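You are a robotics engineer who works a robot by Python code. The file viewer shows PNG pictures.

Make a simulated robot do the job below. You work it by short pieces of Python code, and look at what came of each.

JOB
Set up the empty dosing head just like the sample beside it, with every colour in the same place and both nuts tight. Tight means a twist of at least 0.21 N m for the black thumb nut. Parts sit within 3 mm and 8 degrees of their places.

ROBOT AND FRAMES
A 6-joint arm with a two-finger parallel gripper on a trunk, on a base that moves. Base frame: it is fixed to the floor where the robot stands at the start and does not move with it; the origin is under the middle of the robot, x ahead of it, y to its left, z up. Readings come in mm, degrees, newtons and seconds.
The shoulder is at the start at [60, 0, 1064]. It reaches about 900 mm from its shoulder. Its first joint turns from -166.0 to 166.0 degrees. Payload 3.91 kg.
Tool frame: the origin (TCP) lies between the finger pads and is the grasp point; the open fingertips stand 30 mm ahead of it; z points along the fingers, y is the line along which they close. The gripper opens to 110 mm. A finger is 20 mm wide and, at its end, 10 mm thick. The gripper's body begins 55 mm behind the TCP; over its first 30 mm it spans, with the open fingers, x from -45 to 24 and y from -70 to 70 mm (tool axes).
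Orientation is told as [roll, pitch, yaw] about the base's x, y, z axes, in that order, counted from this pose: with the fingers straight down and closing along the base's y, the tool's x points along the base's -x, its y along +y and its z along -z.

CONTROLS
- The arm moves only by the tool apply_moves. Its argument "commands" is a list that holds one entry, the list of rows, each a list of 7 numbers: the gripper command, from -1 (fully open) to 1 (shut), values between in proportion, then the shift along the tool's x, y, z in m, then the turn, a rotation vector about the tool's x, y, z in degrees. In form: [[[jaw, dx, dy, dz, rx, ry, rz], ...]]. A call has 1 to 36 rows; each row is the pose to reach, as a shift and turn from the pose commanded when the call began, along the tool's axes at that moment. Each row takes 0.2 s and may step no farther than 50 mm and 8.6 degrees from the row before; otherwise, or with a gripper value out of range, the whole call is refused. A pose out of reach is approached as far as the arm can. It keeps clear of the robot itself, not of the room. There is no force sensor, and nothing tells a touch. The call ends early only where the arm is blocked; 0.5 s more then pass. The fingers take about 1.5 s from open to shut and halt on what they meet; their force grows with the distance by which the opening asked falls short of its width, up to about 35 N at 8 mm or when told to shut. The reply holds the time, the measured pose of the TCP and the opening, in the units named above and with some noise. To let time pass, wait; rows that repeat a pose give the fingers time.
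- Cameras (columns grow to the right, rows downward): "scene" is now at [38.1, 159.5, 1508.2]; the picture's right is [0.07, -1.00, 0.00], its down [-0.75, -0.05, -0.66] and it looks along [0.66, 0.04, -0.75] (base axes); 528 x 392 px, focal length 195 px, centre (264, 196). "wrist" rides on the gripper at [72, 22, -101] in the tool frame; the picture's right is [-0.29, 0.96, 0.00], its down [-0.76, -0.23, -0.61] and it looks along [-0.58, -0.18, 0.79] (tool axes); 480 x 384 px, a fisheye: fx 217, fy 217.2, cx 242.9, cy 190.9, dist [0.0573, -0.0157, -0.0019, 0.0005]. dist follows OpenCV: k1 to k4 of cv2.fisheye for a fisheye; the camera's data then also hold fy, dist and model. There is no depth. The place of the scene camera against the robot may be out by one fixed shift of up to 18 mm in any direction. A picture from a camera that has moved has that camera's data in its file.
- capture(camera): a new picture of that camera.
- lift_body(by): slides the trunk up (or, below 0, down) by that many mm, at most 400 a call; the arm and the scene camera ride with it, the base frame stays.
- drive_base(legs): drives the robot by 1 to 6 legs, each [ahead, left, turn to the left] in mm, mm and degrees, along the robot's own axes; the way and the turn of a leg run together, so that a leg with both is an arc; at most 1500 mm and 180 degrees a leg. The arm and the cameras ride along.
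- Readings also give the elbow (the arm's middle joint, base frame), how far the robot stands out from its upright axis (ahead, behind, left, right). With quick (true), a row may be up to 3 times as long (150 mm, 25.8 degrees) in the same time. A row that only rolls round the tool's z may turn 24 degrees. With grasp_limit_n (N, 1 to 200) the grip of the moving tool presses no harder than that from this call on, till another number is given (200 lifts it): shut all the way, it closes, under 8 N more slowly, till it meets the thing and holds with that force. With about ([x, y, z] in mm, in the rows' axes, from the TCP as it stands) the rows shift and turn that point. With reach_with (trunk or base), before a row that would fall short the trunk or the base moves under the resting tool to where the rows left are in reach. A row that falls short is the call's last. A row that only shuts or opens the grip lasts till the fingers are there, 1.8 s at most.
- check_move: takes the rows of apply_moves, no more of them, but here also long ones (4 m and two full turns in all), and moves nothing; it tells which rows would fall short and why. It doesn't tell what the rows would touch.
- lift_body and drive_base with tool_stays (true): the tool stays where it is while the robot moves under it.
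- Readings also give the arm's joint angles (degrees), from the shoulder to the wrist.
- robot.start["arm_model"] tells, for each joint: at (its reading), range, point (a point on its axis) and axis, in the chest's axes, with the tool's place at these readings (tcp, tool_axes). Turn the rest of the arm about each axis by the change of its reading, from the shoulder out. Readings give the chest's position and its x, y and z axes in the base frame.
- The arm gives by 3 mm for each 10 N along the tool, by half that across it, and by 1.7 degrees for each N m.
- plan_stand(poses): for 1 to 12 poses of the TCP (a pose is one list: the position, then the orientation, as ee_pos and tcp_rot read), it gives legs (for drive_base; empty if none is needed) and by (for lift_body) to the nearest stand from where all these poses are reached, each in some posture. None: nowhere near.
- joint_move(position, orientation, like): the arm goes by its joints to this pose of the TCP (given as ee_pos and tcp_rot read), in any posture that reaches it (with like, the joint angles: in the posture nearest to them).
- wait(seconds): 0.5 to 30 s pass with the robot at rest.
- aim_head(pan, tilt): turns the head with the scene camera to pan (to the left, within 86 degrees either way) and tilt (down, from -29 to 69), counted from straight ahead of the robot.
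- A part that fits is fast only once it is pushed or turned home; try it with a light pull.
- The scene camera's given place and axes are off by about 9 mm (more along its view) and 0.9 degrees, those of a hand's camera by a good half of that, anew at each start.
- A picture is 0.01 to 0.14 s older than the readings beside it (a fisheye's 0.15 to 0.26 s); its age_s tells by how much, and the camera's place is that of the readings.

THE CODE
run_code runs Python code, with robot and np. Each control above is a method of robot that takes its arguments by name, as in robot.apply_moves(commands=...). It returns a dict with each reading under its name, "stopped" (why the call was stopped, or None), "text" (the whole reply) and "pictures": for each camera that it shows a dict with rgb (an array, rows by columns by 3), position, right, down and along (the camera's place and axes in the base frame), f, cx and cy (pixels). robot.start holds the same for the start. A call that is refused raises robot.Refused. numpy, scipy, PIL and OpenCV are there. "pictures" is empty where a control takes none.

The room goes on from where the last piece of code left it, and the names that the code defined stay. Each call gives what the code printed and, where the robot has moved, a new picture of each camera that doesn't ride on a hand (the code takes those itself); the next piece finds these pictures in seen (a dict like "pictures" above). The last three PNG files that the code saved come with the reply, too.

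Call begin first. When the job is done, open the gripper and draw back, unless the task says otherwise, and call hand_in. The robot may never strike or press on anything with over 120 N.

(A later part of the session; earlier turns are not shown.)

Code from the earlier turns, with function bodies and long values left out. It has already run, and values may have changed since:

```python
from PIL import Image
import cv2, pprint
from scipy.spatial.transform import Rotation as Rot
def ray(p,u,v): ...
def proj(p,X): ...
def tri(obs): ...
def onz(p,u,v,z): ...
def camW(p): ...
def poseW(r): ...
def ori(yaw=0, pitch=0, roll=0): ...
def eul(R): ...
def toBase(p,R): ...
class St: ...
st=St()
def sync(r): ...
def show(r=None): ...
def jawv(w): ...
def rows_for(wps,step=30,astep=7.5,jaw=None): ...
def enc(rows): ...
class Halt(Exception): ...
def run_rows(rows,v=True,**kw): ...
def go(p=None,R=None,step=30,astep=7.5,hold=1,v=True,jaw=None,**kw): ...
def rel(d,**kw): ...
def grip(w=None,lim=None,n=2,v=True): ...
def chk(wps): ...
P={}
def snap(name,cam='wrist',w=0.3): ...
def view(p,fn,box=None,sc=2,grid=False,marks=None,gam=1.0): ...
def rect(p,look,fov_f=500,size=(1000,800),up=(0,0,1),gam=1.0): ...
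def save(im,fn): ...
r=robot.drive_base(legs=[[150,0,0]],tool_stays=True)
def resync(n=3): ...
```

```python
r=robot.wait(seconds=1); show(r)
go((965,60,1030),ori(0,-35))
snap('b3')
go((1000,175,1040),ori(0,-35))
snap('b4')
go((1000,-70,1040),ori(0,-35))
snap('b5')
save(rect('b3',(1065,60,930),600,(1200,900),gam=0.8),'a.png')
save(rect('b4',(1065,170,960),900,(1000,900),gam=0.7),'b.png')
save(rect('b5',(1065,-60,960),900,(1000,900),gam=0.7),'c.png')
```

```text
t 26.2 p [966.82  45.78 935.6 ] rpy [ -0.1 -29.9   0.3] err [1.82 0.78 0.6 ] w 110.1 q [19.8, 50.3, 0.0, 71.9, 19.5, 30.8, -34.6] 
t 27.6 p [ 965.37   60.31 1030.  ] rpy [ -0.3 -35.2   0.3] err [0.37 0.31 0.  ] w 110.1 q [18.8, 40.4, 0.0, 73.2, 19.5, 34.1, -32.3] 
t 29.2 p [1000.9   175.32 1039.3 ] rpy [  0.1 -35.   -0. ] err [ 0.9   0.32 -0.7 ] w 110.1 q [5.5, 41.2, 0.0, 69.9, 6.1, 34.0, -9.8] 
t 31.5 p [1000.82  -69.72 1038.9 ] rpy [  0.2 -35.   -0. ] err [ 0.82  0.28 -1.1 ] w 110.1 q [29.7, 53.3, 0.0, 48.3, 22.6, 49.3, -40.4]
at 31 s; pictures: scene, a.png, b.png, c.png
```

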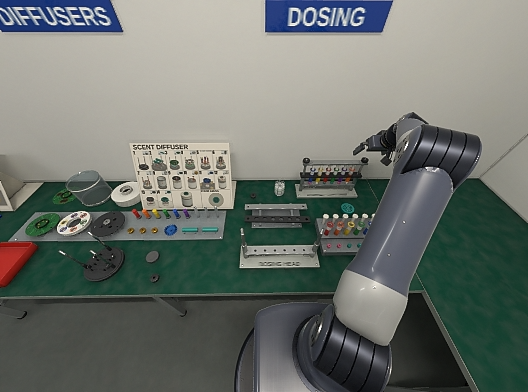

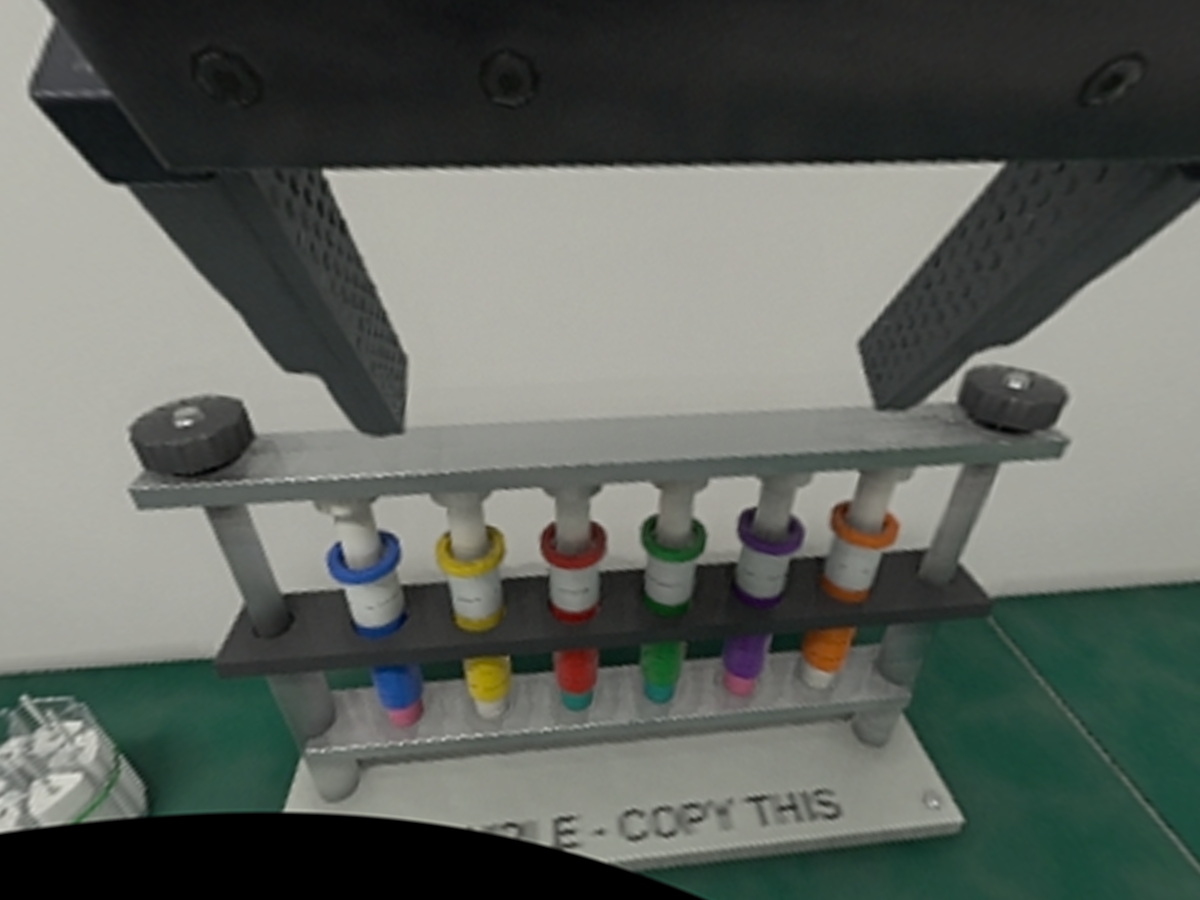

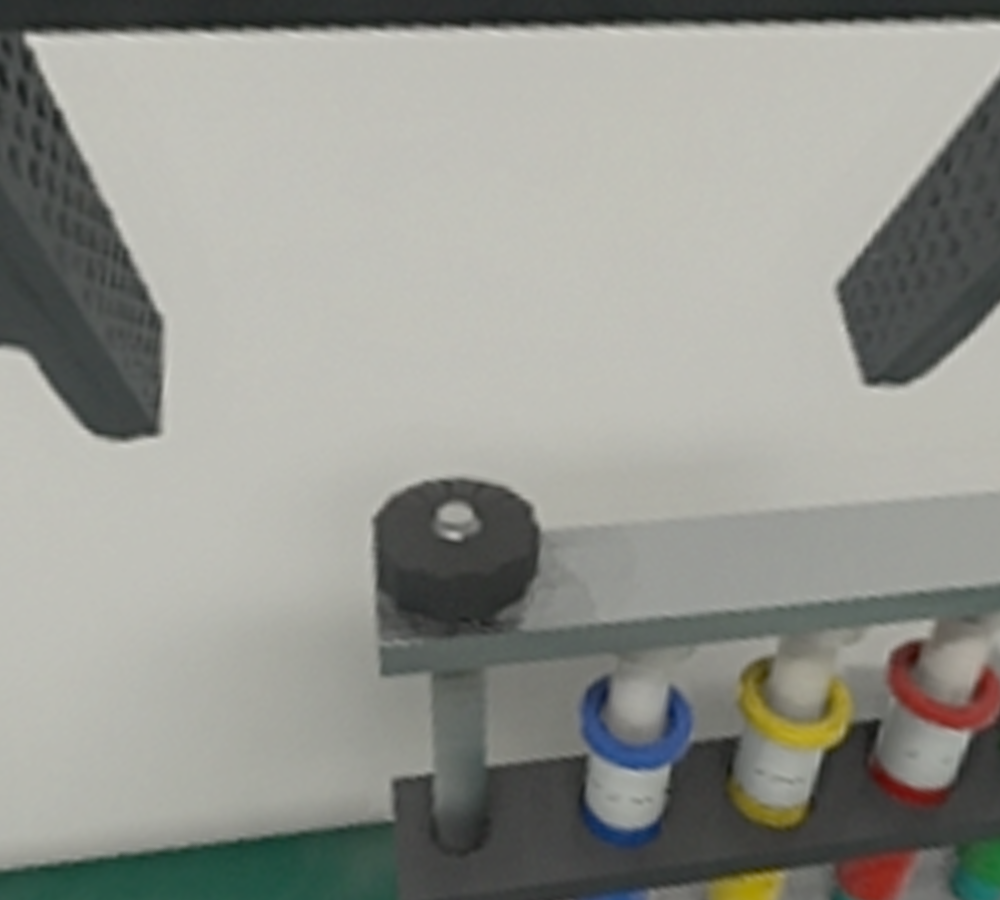

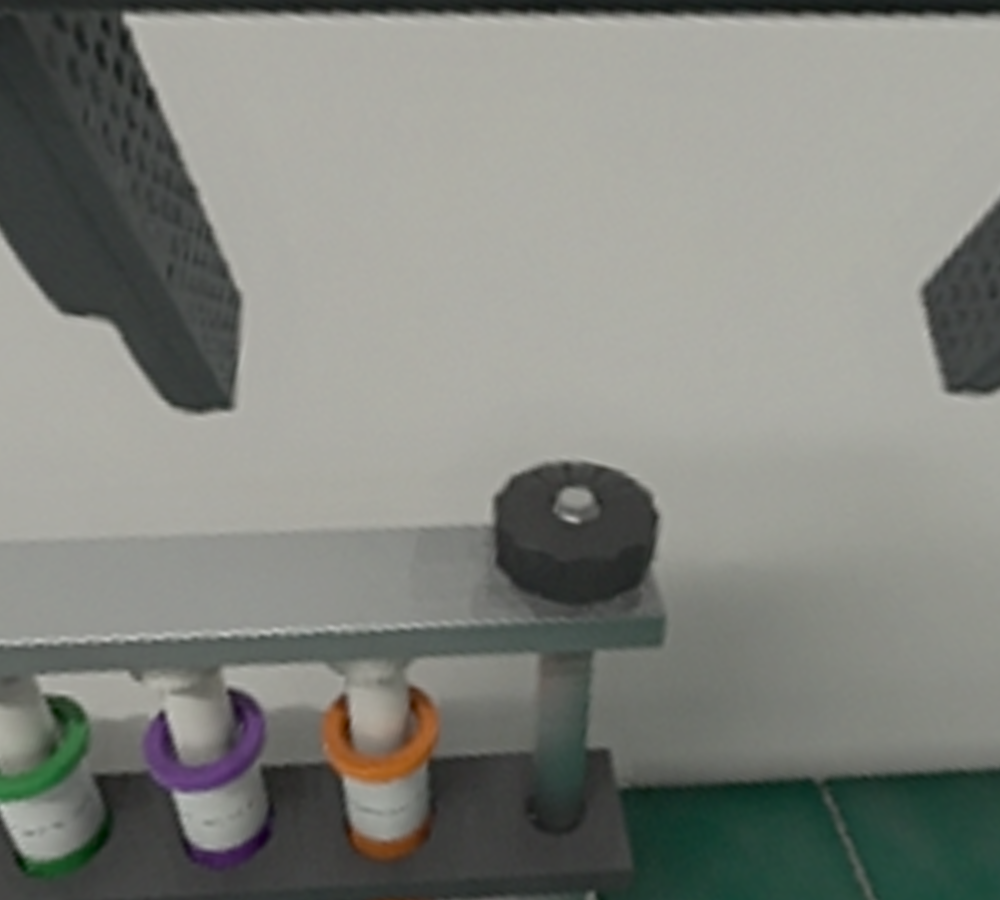

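```python
go((900,0,1060),ori(0,0),v=False)
views=[((790,20,990),ori(0)),((770,70,970),ori(0)),((770,-50,970),ori(0)),((770,20,980),ori(45)),((770,40,980),ori(90)),((760,20,980),ori(135)),
((770,20,1000),ori(60,-15)),((770,20,980),ori(-45)),((770,0,980),ori(-90)),((760,20,980),ori(-125)),((770,20,980),ori(0,-20)),((740,20,1000),ori(0,15))]
for i,(p,R) in enumerate(views):
    go(p,R,hold=2); snap('c%d'%i,w=0.5)
ims=[view('c%d'%i,None,sc=1) for i in range(12)]
save(np.vstack([np.hstack(ims[i*3:i*3+3]) for i in range(4)]),'a.png')
view('c1','b.png',(80,0,440,240),4,grid=20)
```

```text
t 34.6 p [791.33  20.61 990.2 ] rpy [-0.1 -0.2 -0.1] err [1.33 0.61 0.2 ] w 110.1 q [25.7, 35.7, 0.0, 81.7, 0.0, 62.4, -25.8] 
t 35.6 p [769.87  70.26 969.4 ] rpy [-0.1 -0.2 -0.1] err [-0.13  0.26 -0.6 ] w 110.1 q [20.9, 32.5, 0.0, 91.2, 0.0, 56.0, -21.0] 
t 36.8 p [770.38 -51.27 969.9 ] rpy [ 0.1 -0.1 -0.1] err [ 0.38 -1.27 -0.1 ] w 110.1 q [34.3, 39.7, 0.0, 78.7, 0.2, 61.4, -34.6] 
t 38.5 p [772.19  19.68 980.  ] rpy [-0.2  0.1 45.4] err [ 2.19 -0.32  0.  ] w 110.1 q [26.7, 34.3, 0.0, 86.1, -0.2, 59.5, -72.1] 
t 40.2 p [770.48  40.49 979.8 ] rpy [ 0.   0.4 90.4] err [ 0.48  0.49 -0.2 ] w 110.1 q [24.4, 33.1, 0.0, 88.0, -0.3, 58.8, -114.7] 
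t 41.9 p [762.18  20.96 980.1 ] rpy [  0.3   0.  135. ] err [2.18 0.96 0.1 ] w 110.1 q [27.2, 33.2, 0.0, 87.8, -0.2, 58.9, -162.3] 
t 44.6 p [770.61  20.35 999.6 ] rpy [ -0.2 -15.4  60.4] err [ 0.61  0.35 -0.4 ] w 110.1 q [33.6, 33.2, 0.0, 85.2, 17.1, 63.6, -102.0] 
t 48.1 p [771.84  20.32 978.6 ] rpy [  0.   -0.1 -44.9] err [ 1.84  0.32 -1.4 ] w 110.1 q [26.7, 34.2, 0.0, 86.2, -0.1, 59.3, 18.1] 
t 49.9 p [769.88  -0.08 979.5 ] rpy [  0.1   0.  -90.1] err [-0.12 -0.08 -0.5 ] w 110.1 q [29.1, 35.5, 0.0, 84.0, 0.1, 60.4, 60.9] 
t 51.4 p [760.94  20.07 981.3 ] rpy [   0.    -0.1 -124.8] err [0.94 0.07 1.3 ] w 110.1 q [27.4, 33.2, 0.0, 87.8, -0.1, 59.0, 97.3] 
t 55.6 p [771.56  19.74 979.8 ] rpy [ -0.2 -20.    0.1] err [ 1.56 -0.26 -0.2 ] w 110.1 q [31.4, 27.9, 0.0, 99.1, 17.2, 36.9, -44.0] 
t 57.1 p [ 742.13   19.01 1000.6 ] rpy [ 0.1 15.  -0. ] err [ 2.13 -0.99  0.6 ] w 110.1 q [25.6, 35.9, 0.0, 80.6, -6.6, 77.1, -23.6]
at 57 s; pictures: scene, a.png, b.png
```

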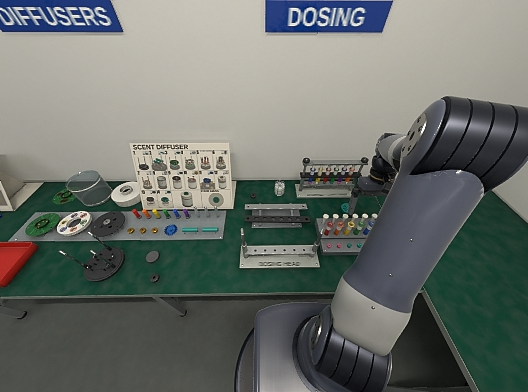

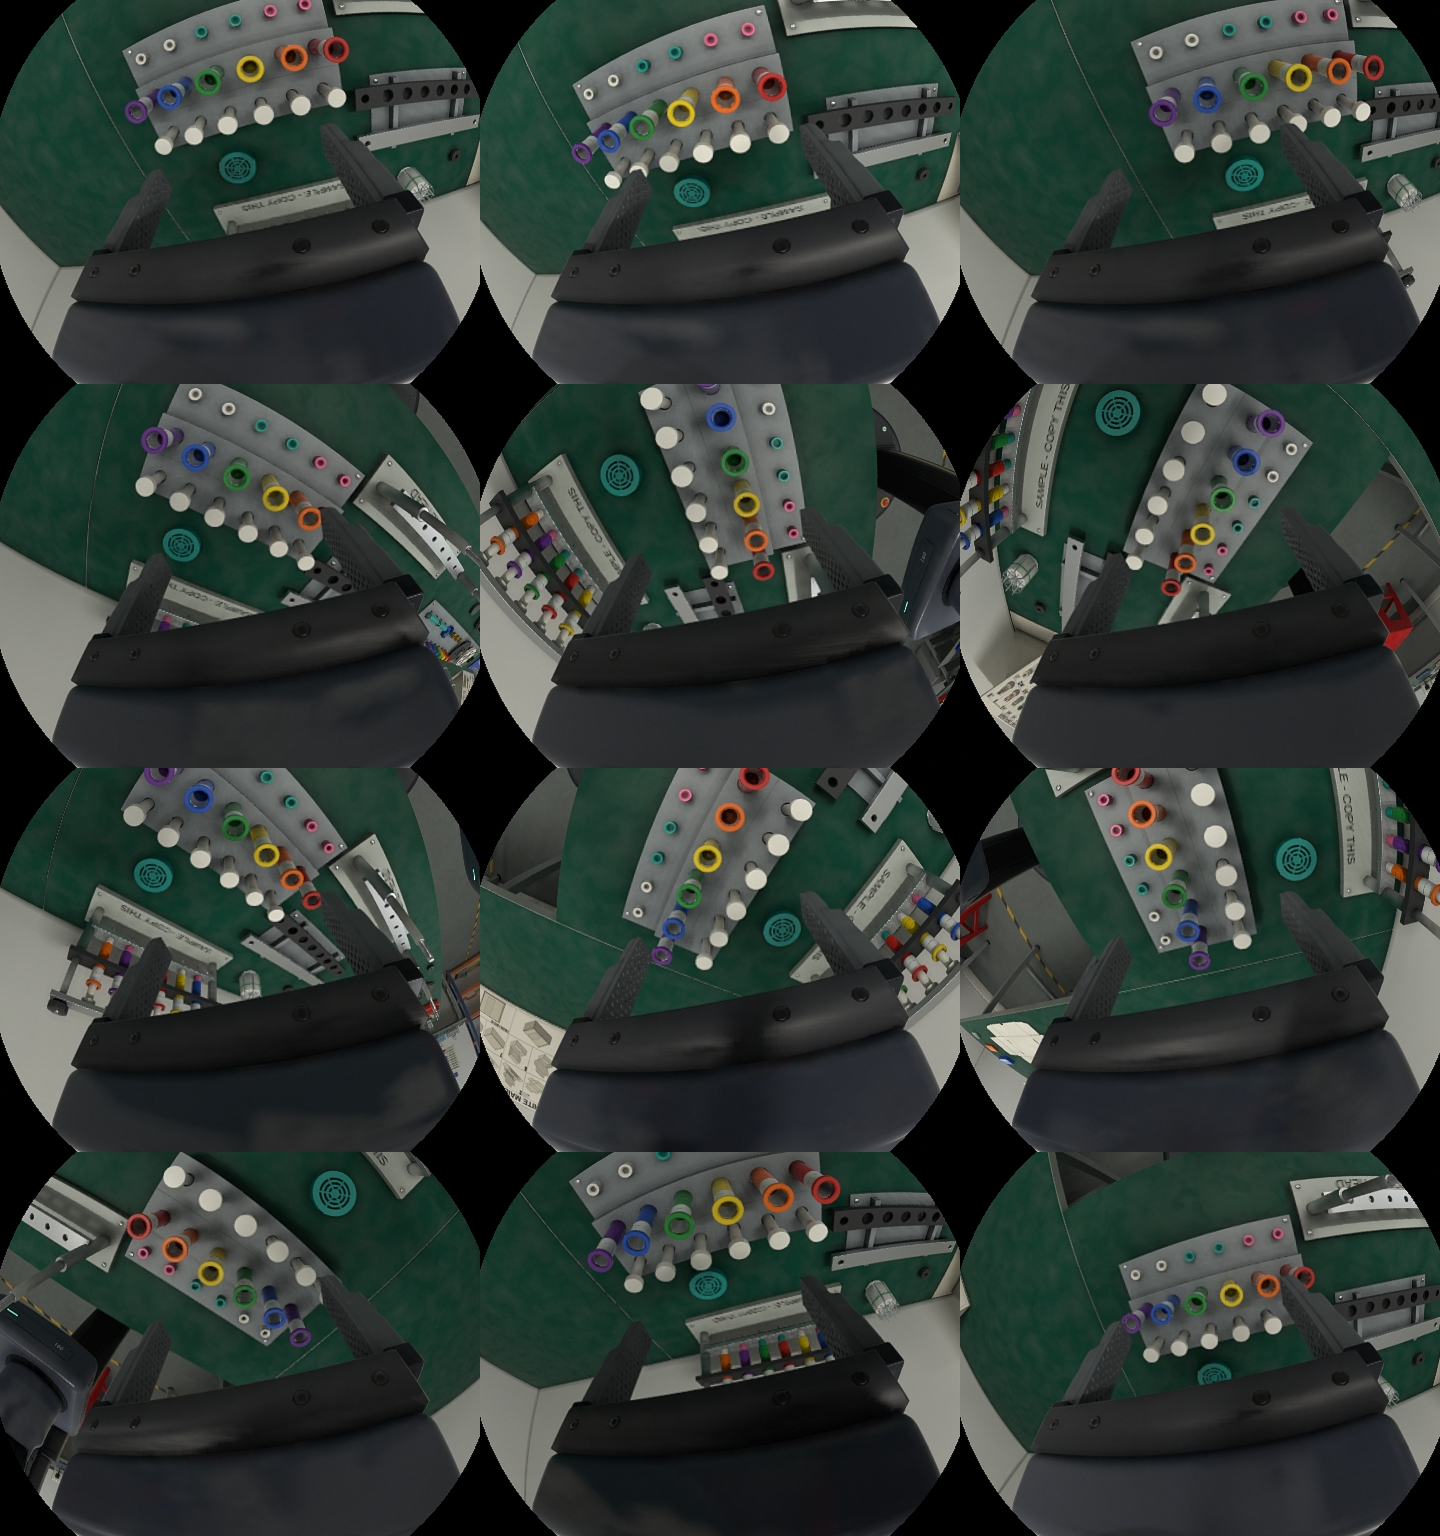

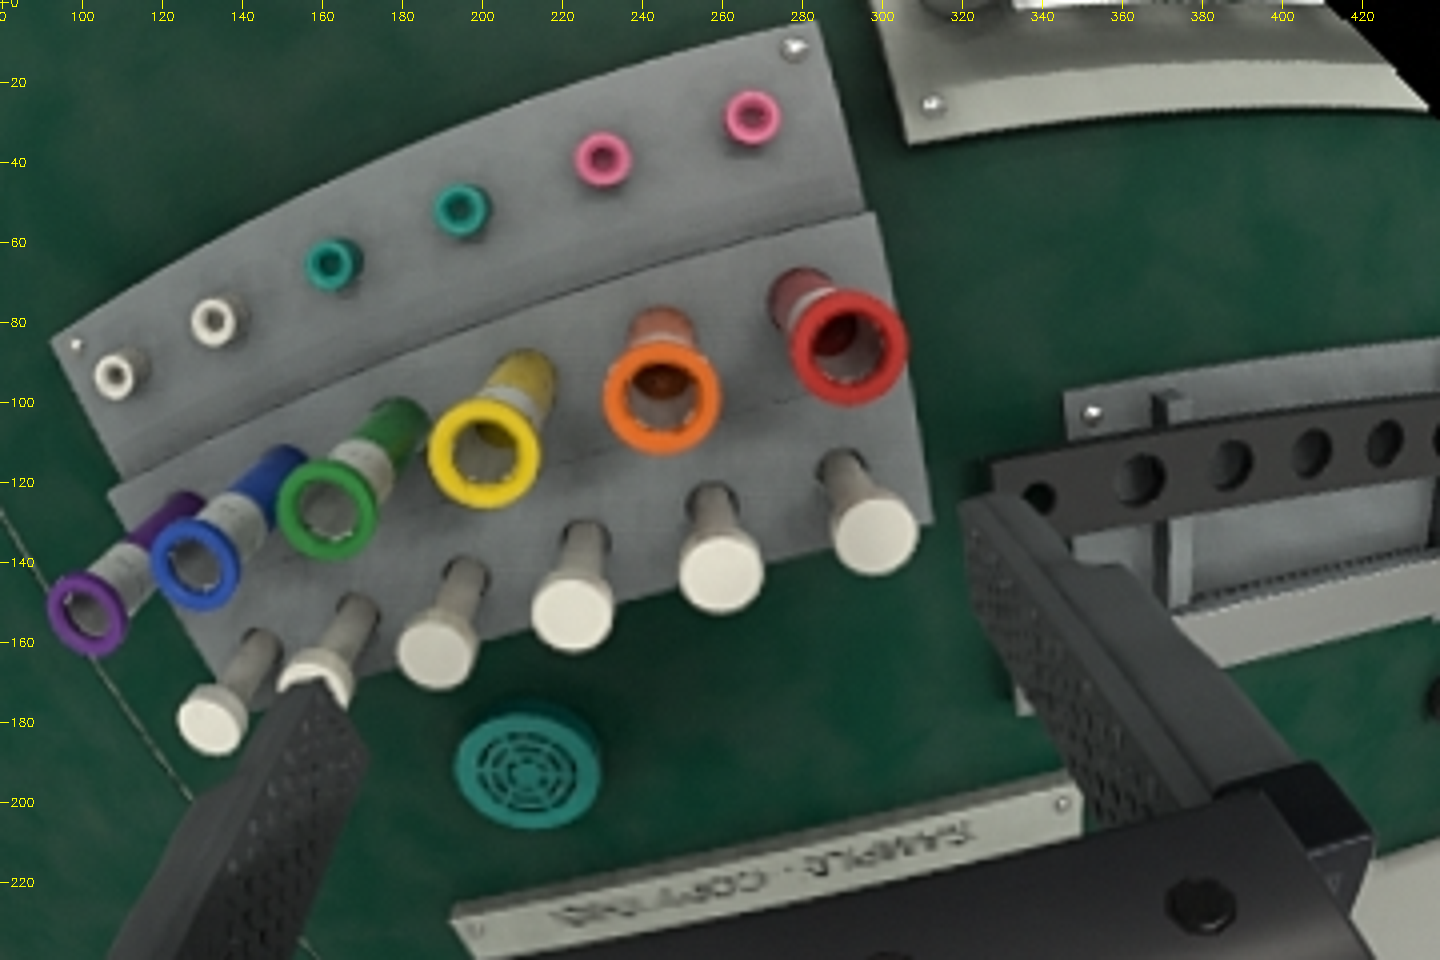

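```python
from scipy.optimize import least_squares
from scipy.ndimage import map_coordinates, gaussian_filter
A=[(752,117),(603,158),(460,209),(330,263),(213,322),(114,376),(850,347),(662,397),(484,453),(328,510),(196,565),(87,613),(874,536),(721,572),(572,613),(436,653),(315,685),(211,721)]
B=[(1332,15),(1301,17),(1265,22),(1230,29),(1191,40),(1156,52),(1374,67),(1339,70),(1298,77),(1253,86),(1207,98),(1163,112),(1362,111),(1332,117),(1298,124),(1260,133),(1222,143),(1184,153)]
X0=[]
for a,b in zip(A,B):
    X,e=tri([(P['c1'],80+a[0]/4-.5,a[1]/4-.5),(P['c2'],b[0]-960,b[1])]);X0.append(X);print(X,e)
X0=np.array(X0)
# nominal mount as given by the picture data
for n in ['c0','c4','c8','c11']:
    p=P[n];tp,tR=p['tcp'];print(tR.T@(p['position']-tp),(tR.T@np.c_[p['right'],p['down'],p['along']]).round(4).ravel().tolist())
ims=[view('c%d'%i,None,(60,0,420,230),sc=1.4,marks=X0) for i in range(12)]
save(np.vstack([np.hstack(ims[i*3:i*3+3]) for i in range(4)]),'a.png')
```

```text
[688.91 121.45 824.07] [0.3, 0.3]
[688.68  82.04 824.68] [0.2, 0.2]
[688.65  41.9  821.29] [0.1, 0.1]
[688.56   3.41 824.05] [0.0, 0.0]
[688.81 -38.39 820.85] [0.2, 0.2]
[688.67 -77.46 821.68] [0.2, 0.2]
[739.96 121.03 890.92] [0.1, 0.1]
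[740.02  81.53 889.69] [0.4, 0.4]
[740.65  41.72 888.07] [0.2, 0.2]
[740.79   1.96 886.73] [0.3, 0.3]
[740.96 -37.84 886.22] [0.4, 0.4]
[740.98 -77.83 885.64] [0.2, 0.2]
[791.44 120.84 871.54] [0.3, 0.3]
[791.33  81.84 871.43] [0.2, 0.2]
[791.13  42.6  871.77] [0.1, 0.1]
[792.44   2.65 869.24] [0.2, 0.2]
[792.64 -37.17 867.42] [1.1, 1.1]
[793.81 -78.75 864.95] [0.7, 0.7]
[ 71.86  20.59 -99.19] [-0.2896, -0.76, -0.5819, 0.9571, -0.231, -0.1748, -0.0017, -0.6076, 0.7942]
[ 72.59  22.24 -99.8 ] [-0.2918, -0.7579, -0.5834, 0.9565, -0.2321, -0.1767, -0.0015, -0.6096, 0.7926]
[  71.77   22.68 -100.86] [-0.2905, -0.7598, -0.5817, 0.9569, -0.2298, -0.1778, 0.0015, -0.6083, 0.7938]
[ 72.66  21.95 -99.55] [-0.2912, -0.7591, -0.5823, 0.9567, -0.2303, -0.178, 0.001, -0.6089, 0.7932]
at 57 s; pictures: a.png
```

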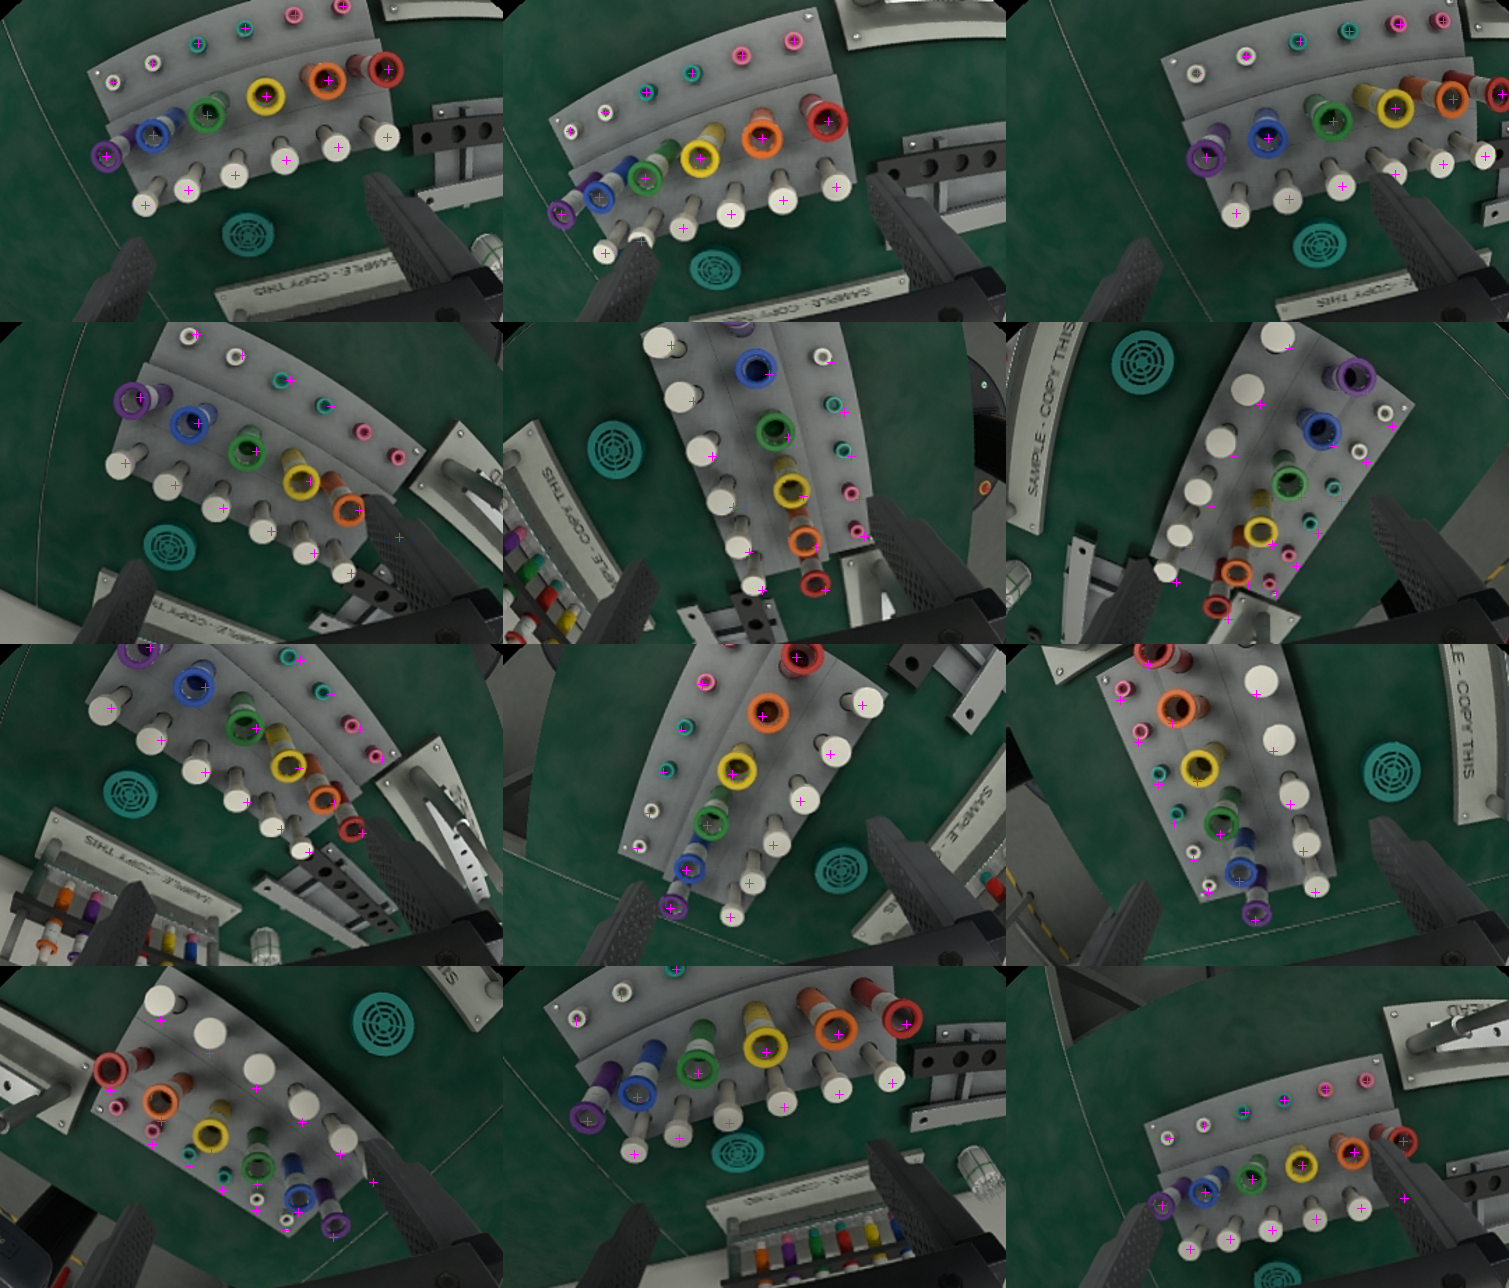

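```python
def patch(p,c,half=25,res=0.25,gam=1.0):
    """top-down view on the plane z=c[2]; picture up = +x(work), right = -y(work)"""
    n=int(round(half/res)); g=np.arange(-n,n+1)*res
    U,V=np.meshgrid(g,g)
    X=np.stack([c[0]-V,c[1]-U,np.full_like(U,c[2])],-1)
    uv=proj(p,X).astype(np.float32)
    im=p['rgb']
    if gam!=1: im=(255*(im/255.)**gam).astype(np.uint8)
    return cv2.remap(im,uv[...,0],uv[...,1],cv2.INTER_CUBIC)
# mask of the hand in the wrist picture with open fingers
stack=np.array([P['c%d'%i]['rgb'].astype(float) for i in range(12)])
def free_px(u,v):
    if not(4<u<476 and 4<v<380): return False
    if np.hypot(u-243,v-191)>240: return False
    if v>250-(u-100)*0.17: return False
    for poly in ([(98,262),(125,195),(160,165),(176,188),(152,252)],[(316,120),(338,120),(370,140),(410,195),(355,212),(320,155)]):
        if cv2.pointPolygonTest(np.array(poly,np.float32),(float(u),float(v)),True)>-3: return False
    return True
X0[:6,2]=823;X0[6:12,2]=888;X0[12:,2]=870
rad=[7]*6+[12]*6+[11]*6
obs=[]
for k in range(18):
    ref=P['c0'] if k not in (0,) else P['c1']
    T=patch(ref,X0[k],rad[k]+2,0.5).astype(np.float32)
    # radially symmetric template
    n=T.shape[0]//2; yy,xx=np.mgrid[-n:n+1,-n:n+1]; rr=np.round(np.hypot(xx,yy)).astype(int)
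    prof=np.array([np.median(T[rr==i],0) for i in range(rr.max()+1)]); T=prof[rr].astype(np.float32)
    for i in range(12):
        p=P['c%d'%i]
        I=patch(p,X0[k],rad[k]+2+14,0.5).astype(np.float32)
        m=cv2.matchTemplate(I,T,cv2.TM_CCOEFF_NORMED); _,mx,_,(a,b)=cv2.minMaxLoc(m)
        c=X0[k]+np.array([-(b-28)*.5,-(a-28)*.5,0])
        th=np.linspace(0,2*np.pi,12)
        ring=proj(p,c+rad[k]*np.c_[np.cos(th),np.sin(th),0*th])
        if mx>0.6 and all(free_px(*q) for q in ring): obs.append((i,k,*proj(p,c),mx))
print(len(obs))
def corr(p,m,src='cam'):
    q=dict(p); C=np.c_[p['right'],p['down'],p['along']]; o=np.array(p['position'])
    if src=='tcp':
        tp,tR=p['tcp']; C=tR@C_nom; o=tp+tR@o_nom
    q['position']=o+C@m[:3]; C=C@Rot.from_rotvec(m[3:6],degrees=True).as_matrix()
    q['right'],q['down'],q['along']=C.T
    return q
Cs=[];os_=[]
for n,p in P.items():
    if p.get('model')=='fisheye':
        tp,tR=p['tcp'];Cs.append(tR.T@np.c_[p['right'],p['down'],p['along']]);os_.append(tR.T@(p['position']-tp))
C_nom=Rot.from_matrix(Cs).mean().as_matrix();o_nom=np.mean(os_,0);print(o_nom,np.std(os_,0))
for src in ('cam','tcp'):
    def res(x):
        cams=[corr(P['c%d'%i],x[:6],src) for i in range(12)];X=x[6:].reshape(-1,3)
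        return np.concatenate([proj(cams[i],X[k])-(u,v) for i,k,u,v,_ in obs])
    sol=least_squares(res,np.r_[np.zeros(6),X0.ravel()],loss='soft_l1',f_scale=0.5)
    e=sol.fun.reshape(-1,2); print(src,sol.x[:6],np.sqrt((e**2).mean()),np.median(np.abs(e)))
    print(np.array([e[[j for j,o in enumerate(obs) if o[0]==i]].mean(0) for i in range(12)]).T)
    if src=='cam': solc=sol
    print(sol.x[6:].reshape(-1,3).T)
```

```text
172
[ 72.14  21.89 -99.94] [0.75 0.9  0.75]
cam [ 2.94  1.55  3.57 -0.65 -0.06 -0.12] 0.6920764540952808 0.32321072967188513
[[ 0.11 -0.13 -0.2   0.23 -1.08 -0.56  0.14 -0.04  1.01  0.1  -0.15  0.41]
 [-0.09 -0.34  0.1  -0.7   0.05  0.9  -0.69 -1.35 -0.1   0.79  1.68  0.24]]
[[694.78 695.07 695.05 695.06 694.96 694.94 746.32 746.38 746.67 746.96 747.23 746.92 798.6  798.32 798.48 798.3  798.08 798.  ]
 [122.41  82.15  42.38   2.69 -37.47 -77.73 122.95  82.46  42.56   2.69 -37.32 -77.82 122.83  82.77  42.71   2.93 -36.75 -76.05]
 [821.75 822.27 822.11 821.54 820.27 819.68 885.48 886.8  886.57 884.97 885.99 886.16 868.35 868.38 868.1  868.66 869.55 870.88]]
tcp [ 3.39  0.85  4.71 -0.49  0.08 -0.45] 0.4639132827818245 0.22717721885892672
[[-0.37  0.43  0.27  0.4  -0.69  0.2  -0.2  -1.    0.71  0.01 -0.   -0.16]
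 [-0.03 -0.11  0.04 -1.02  0.53  0.14  0.04  0.18 -0.17 -0.14  0.12  0.11]]
[[693.45 693.95 694.2  694.45 694.94 695.29 745.4  745.79 746.25 746.62 747.2  747.12 797.63 797.92 798.19 798.52 799.1  799.13]
 [122.72  82.71  42.65   2.69 -37.51 -77.47 122.99  83.16  43.1    3.06 -37.01 -76.38 123.84  83.78  43.63   3.67 -36.38 -76.05]
 [819.26 819.26 819.33 818.56 818.12 818.38 884.48 884.4  884.41 883.57 884.3  886.44 866.04 865.87 865.97 865.7  865.21 866.83]]
at 57 s; pictures: none, as the robot has not moved
```

```python
def camfrom(p,tp,tR,m):
    q=dict(p); C=tR@C_nom; o=tp+tR@o_nom
    q['position']=o+C@m[:3]; C=C@Rot.from_rotvec(m[3:6],degrees=True).as_matrix()
    q['right'],q['down'],q['along']=C.T
    return q
def src_pose(p,w):
    C=np.c_[p['right'],p['down'],p['along']]; Rc=Rot.from_matrix(C@C_nom.T).as_matrix(); pc=p['position']-Rc@o_nom
    w=np.array(w,float)/sum(w)
    pp=w[0]*pc+w[1]*p['tcp'][0]+w[2]*p['cmd'][0]
    RR=Rot.from_matrix([Rc,p['tcp'][1],p['cmd'][1]]).mean(weights=w).as_matrix()
    return pp,RR
for w in [(1,0,0),(0,1,0),(0,0,1),(1,1,0),(0,1,1),(1,1,1),(1,2,2),(1,2,4)]:
    ps=[src_pose(P['c%d'%i],w) for i in range(12)]
    def res(x):
        cams=[camfrom(P['c%d'%i],*ps[i],x[:6]) for i in range(12)];X=x[6:].reshape(-1,3)
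        return np.concatenate([proj(cams[i],X[k])-(u,v) for i,k,u,v,_ in obs])
    sol=least_squares(res,solc.x,loss='soft_l1',f_scale=0.5)
    e=sol.fun.reshape(-1,2); print(w,sol.x[:6],np.sqrt((e**2).mean()).round(3),np.median(np.abs(e)).round(3),sol.x[6:].reshape(-1,3).mean(0))
for i in range(12):
    p=P['c%d'%i]; a=src_pose(p,(1,0,0));print(a[0]-p['cmd'][0],p['tcp'][0]-p['cmd'][0],Rot.from_matrix(a[1]@p['cmd'][1].T).as_rotvec(degrees=True),Rot.from_matrix(p['tcp'][1]@p['cmd'][1].T).as_rotvec(degrees=True))
```

```text
(1, 0, 0) [ 2.93  1.54  3.57 -0.65 -0.06 -0.12] 0.693 0.327 [746.68  22.69 858.76]
(0, 1, 0) [ 3.39  0.85  4.71 -0.49  0.08 -0.45] 0.464 0.227 [746.4   23.18 856.45]
(0, 0, 1) [ 2.6  -0.7   6.17 -0.75  0.13 -0.24] 0.476 0.29 [745.54  23.27 856.59]
(1, 1, 0) [ 3.13  1.27  4.4  -0.53  0.02 -0.3 ] 0.477 0.268 [746.57  22.89 857.5 ]
(0, 1, 1) [ 2.94  0.02  5.25 -0.66  0.11 -0.33] 0.358 0.203 [745.96  23.23 856.63]
(1, 1, 1) [ 2.92  0.52  4.86 -0.63  0.06 -0.27] 0.399 0.233 [746.2   23.02 857.26]
(1, 2, 2) [ 2.92  0.31  5.08 -0.64  0.08 -0.3 ] 0.37 0.221 [746.11  23.11 856.96]
(1, 2, 4) [ 2.81 -0.03  5.36 -0.68  0.1  -0.28] 0.374 0.219 [745.94  23.16 856.85]
[ 1.55 -0.46 -0.65] [1.33 0.61 0.2 ] [ 0.01 -0.16 -0.07] [-0.1 -0.2 -0.1]
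[ 1.04  0.48 -0.8 ] [-0.13  0.26 -0.6 ] [-0.06 -0.1  -0.03] [-0.1 -0.2 -0.1]
[ 0.03 -0.65  0.5 ] [ 0.38 -1.27 -0.1 ] [ 0.11 -0.14 -0.07] [ 0.1 -0.1 -0.1]
[ 1.76 -0.46 -0.44] [ 2.19 -0.32  0.  ] [-0.26 -0.05  0.31] [-0.21 -0.07  0.4 ]
[ 0.14  0.17 -0.25] [ 0.48  0.49 -0.2 ] [-0.3   0.06  0.3 ] [-0.4 -0.   0.4]
[ 1.47 -1.21 -0.04] [2.18 0.96 0.1 ] [-0.24  0.12 -0.05] [-0.21  0.21  0.  ]
[1.65 0.47 0.32] [ 0.61  0.35 -0.4 ] [ 0.2  -0.28  0.29] [ 0.25 -0.37  0.35]
[ 1.91 -1.48 -0.05] [ 1.84  0.32 -1.4 ] [-0.15 -0.19  0.07] [-0.07 -0.07  0.1 ]
[ 0.52 -0.36  0.39] [-0.12 -0.08 -0.5 ] [ 0.05 -0.03 -0.12] [-0.  -0.1 -0.1]
[ 2.36 -0.11  0.1 ] [0.94 0.07 1.3 ] [-0.05  0.1   0.26] [-0.08  0.06  0.2 ]
[ 0.77 -0.1  -0.01] [ 1.56 -0.26 -0.2 ] [-0.11  0.01  0.01] [-0.19 -0.    0.03]
[ 1.52 -1.11  0.39] [ 2.13 -0.99  0.6 ] [ 0.02 -0.   -0.06] [ 0.1  -0.   -0.03]
at 57 s; pictures: none, as the robot has not moved
```

```python
WGT=(1,3,3)
st.p=st.p+np.array([1.1,-0.2,-0.1])   # better estimate of the commanded place
for n,p in P.items():
    if n[0]=='c' and 'fixed' not in p: p['cmd']=(p['cmd'][0]+np.array([1.1,-0.2,-0.1]),p['cmd'][1]); p['fixed']=1
ps=[src_pose(P['c%d'%i],WGT) for i in range(12)]
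def res(x):
    cams=[camfrom(P['c%d'%i],*ps[i],x[:6]) for i in range(12)];X=x[6:].reshape(-1,3)
    return np.concatenate([proj(cams[i],X[k])-(u,v) for i,k,u,v,_ in obs])
sol=least_squares(res,solc.x,loss='soft_l1',f_scale=0.5)
M=sol.x[:6].copy(); XR=sol.x[6:].reshape(-1,3).copy(); print(M,o_nom+C_nom@M[:3]);print(XR.T)
def cam(n,w=None):
    p=P[n] if isinstance(n,str) else n
    q=camfrom(p,*src_pose(p,w or WGT),M); q['pose']=src_pose(p,w or WGT); return q
def camT(n):
    p=P[n] if isinstance(n,str) else n
    return camfrom(p,np.zeros(3),np.eye(3),M)
go((700,-120,1000),ori(0))
ims=[]
for w in (110,60,25,0):
    grip(w,n=1); robot.wait(seconds=0.5); p=snap('f%d'%w); wd=st.r['gripper_width']
    mk=[(x,s_*wd/2,z) for x in(-10,10) for s_ in(-1,1) for z in (30,0)]
    ims.append(view(camT(p),None,(130,100,370,240),sc=3.2,marks=mk,gam=0.6,grid=20))
save(np.vstack([np.hstack(ims[:2]),np.hstack(ims[2:])]),'a.png')
```

```text
[ 2.92  0.22  5.14 -0.64  0.09 -0.31] [ 68.13  23.73 -95.99]
[[694.13 694.45 694.69 694.9  695.16 695.39 745.75 746.07 746.39 746.7  747.15 747.09 797.91 797.99 798.23 798.39 798.67 798.64]
 [122.33  82.4   42.54   2.85 -37.08 -77.05 122.62  82.76  42.95   3.03 -36.91 -76.31 123.24  83.28  43.29   3.46 -36.41 -75.97]
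 [819.79 819.93 820.16 819.6  819.   818.91 884.46 884.59 884.34 883.49 884.36 886.27 866.3  866.2  866.04 865.99 865.85 867.23]]
t 58.6 p [ 699.68 -121.8  1000.1 ] rpy [ 0.2  0.  -0. ] err [-0.32 -1.8   0.1 ] w 110.1 q [45.9, 36.4, 0.0, 78.7, 0.2, 65.1, -46.2] 
t 58.8 p [ 699.75 -121.68 1000.2 ] rpy [ 0.1  0.1 -0. ] err [-0.25 -1.68  0.2 ] w 110.1 q [45.9, 36.3, 0.0, 78.7, 0.1, 65.0, -46.1] 
t 60.3 p [ 699.86 -122.17 1000.3 ] rpy [ 0.2  0.2 -0. ] err [-0.14 -2.17  0.3 ] w 59.4 q [45.9, 36.4, 0.0, 78.6, 0.0, 65.2, -46.1] 
t 61.9 p [ 699.6  -121.92 1000.4 ] rpy [ 0.3 -0.2 -0.1] err [-0.4  -1.92  0.4 ] w 24.7 q [46.0, 36.2, 0.0, 78.9, 0.4, 64.7, -46.4] 
t 63.0 p [ 699.63 -121.6  1000.3 ] rpy [ 0.3 -0.2 -0.1] err [-0.37 -1.6   0.3 ] w 0.0 q [46.0, 36.2, 0.0, 78.9, 0.4, 64.8, -46.4]
at 64 s; pictures: scene, a.png
```

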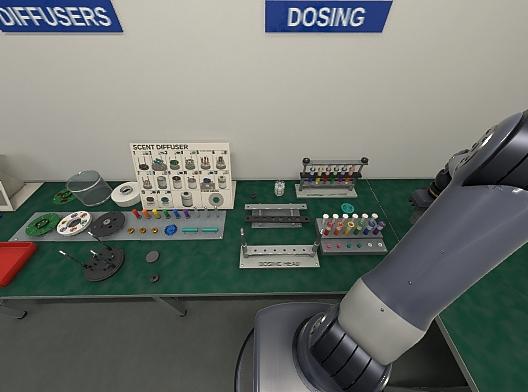

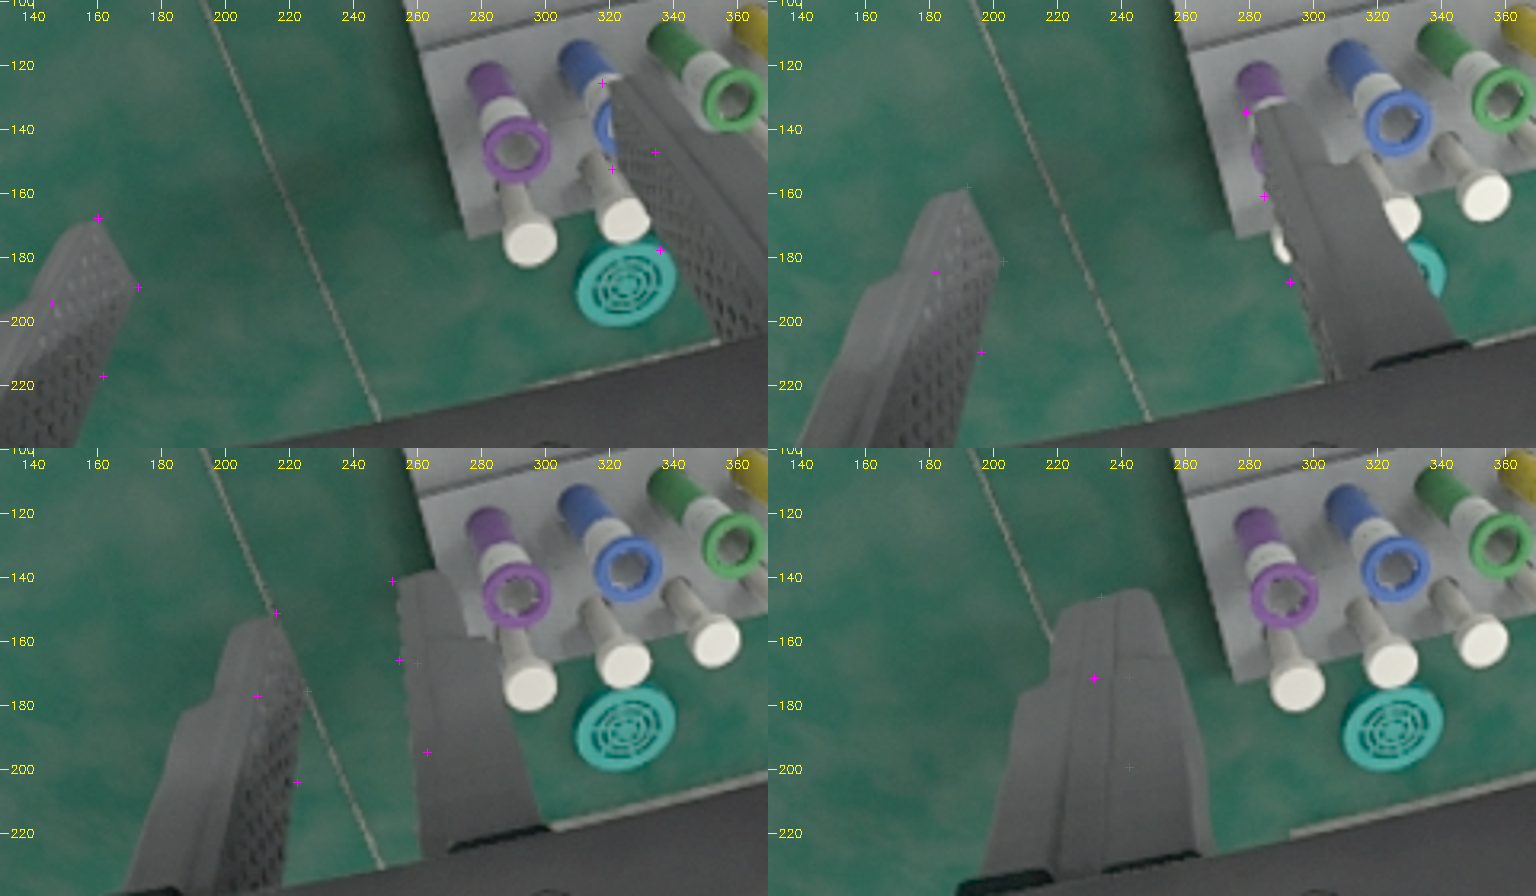

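```python
grip(40,n=1)
go((700,-50,1120),ori(0),v=False)
go((640,420,1250),ori(90),step=40)
r=robot.aim_head(pan=5,tilt=30)
snap('g1','scene')
def toolpts(p,pts): return [p['tcp'][0]+p['tcp'][1]@np.array(x,float) for x in pts]
mk=[(0,0,0),(0,0,30),(72,22,-101),(-45,0,-55),(24,0,-55),(-45,0,-85),(0,0,-135),(0,0,-205)]
view('g1','a.png',(130,40,400,330),4,marks=toolpts(P['g1'],mk),gam=0.7)
go(R=ori(0))
snap('g2','scene')
view('g2','b.png',(130,40,400,330),4,marks=toolpts(P['g2'],mk),gam=0.7)
go(R=ori(-90))
snap('g3','scene')
view('g3','c.png',(130,40,400,330),4,marks=toolpts(P['g3'],mk),gam=0.7)
```

```text
t 64.2 p [ 699.21 -122.    999.9 ] rpy [ 0.3 -0.2 -0.1] err [-0.79 -2.   -0.1 ] w 39.9 q [46.1, 36.3, 0.0, 78.9, 0.4, 64.7, -46.4] 
t 69.7 p [ 638.63  419.42 1252.  ] rpy [ 0.1  0.1 90.1] err [-1.37 -0.58  2.  ] w 39.9 q [-35.1, 4.5, 0.0, 75.7, 0.1, 99.8, -55.1] 
t 73.7 p [ 638.47  420.61 1250.5 ] rpy [-0.1 -0.2 -0. ] err [-1.53  0.61  0.5 ] w 39.9 q [-35.3, 4.4, 0.0, 76.0, -0.2, 99.5, 35.1] 
t 76.7 p [ 638.02  420.82 1250.1 ] rpy [  0.3  -0.3 -89.8] err [-1.98  0.82  0.1 ] w 39.9 q [-35.5, 4.4, 0.0, 76.1, -0.4, 99.4, 125.1]
at 77 s; pictures: scene, a.png, b.png, c.png
```

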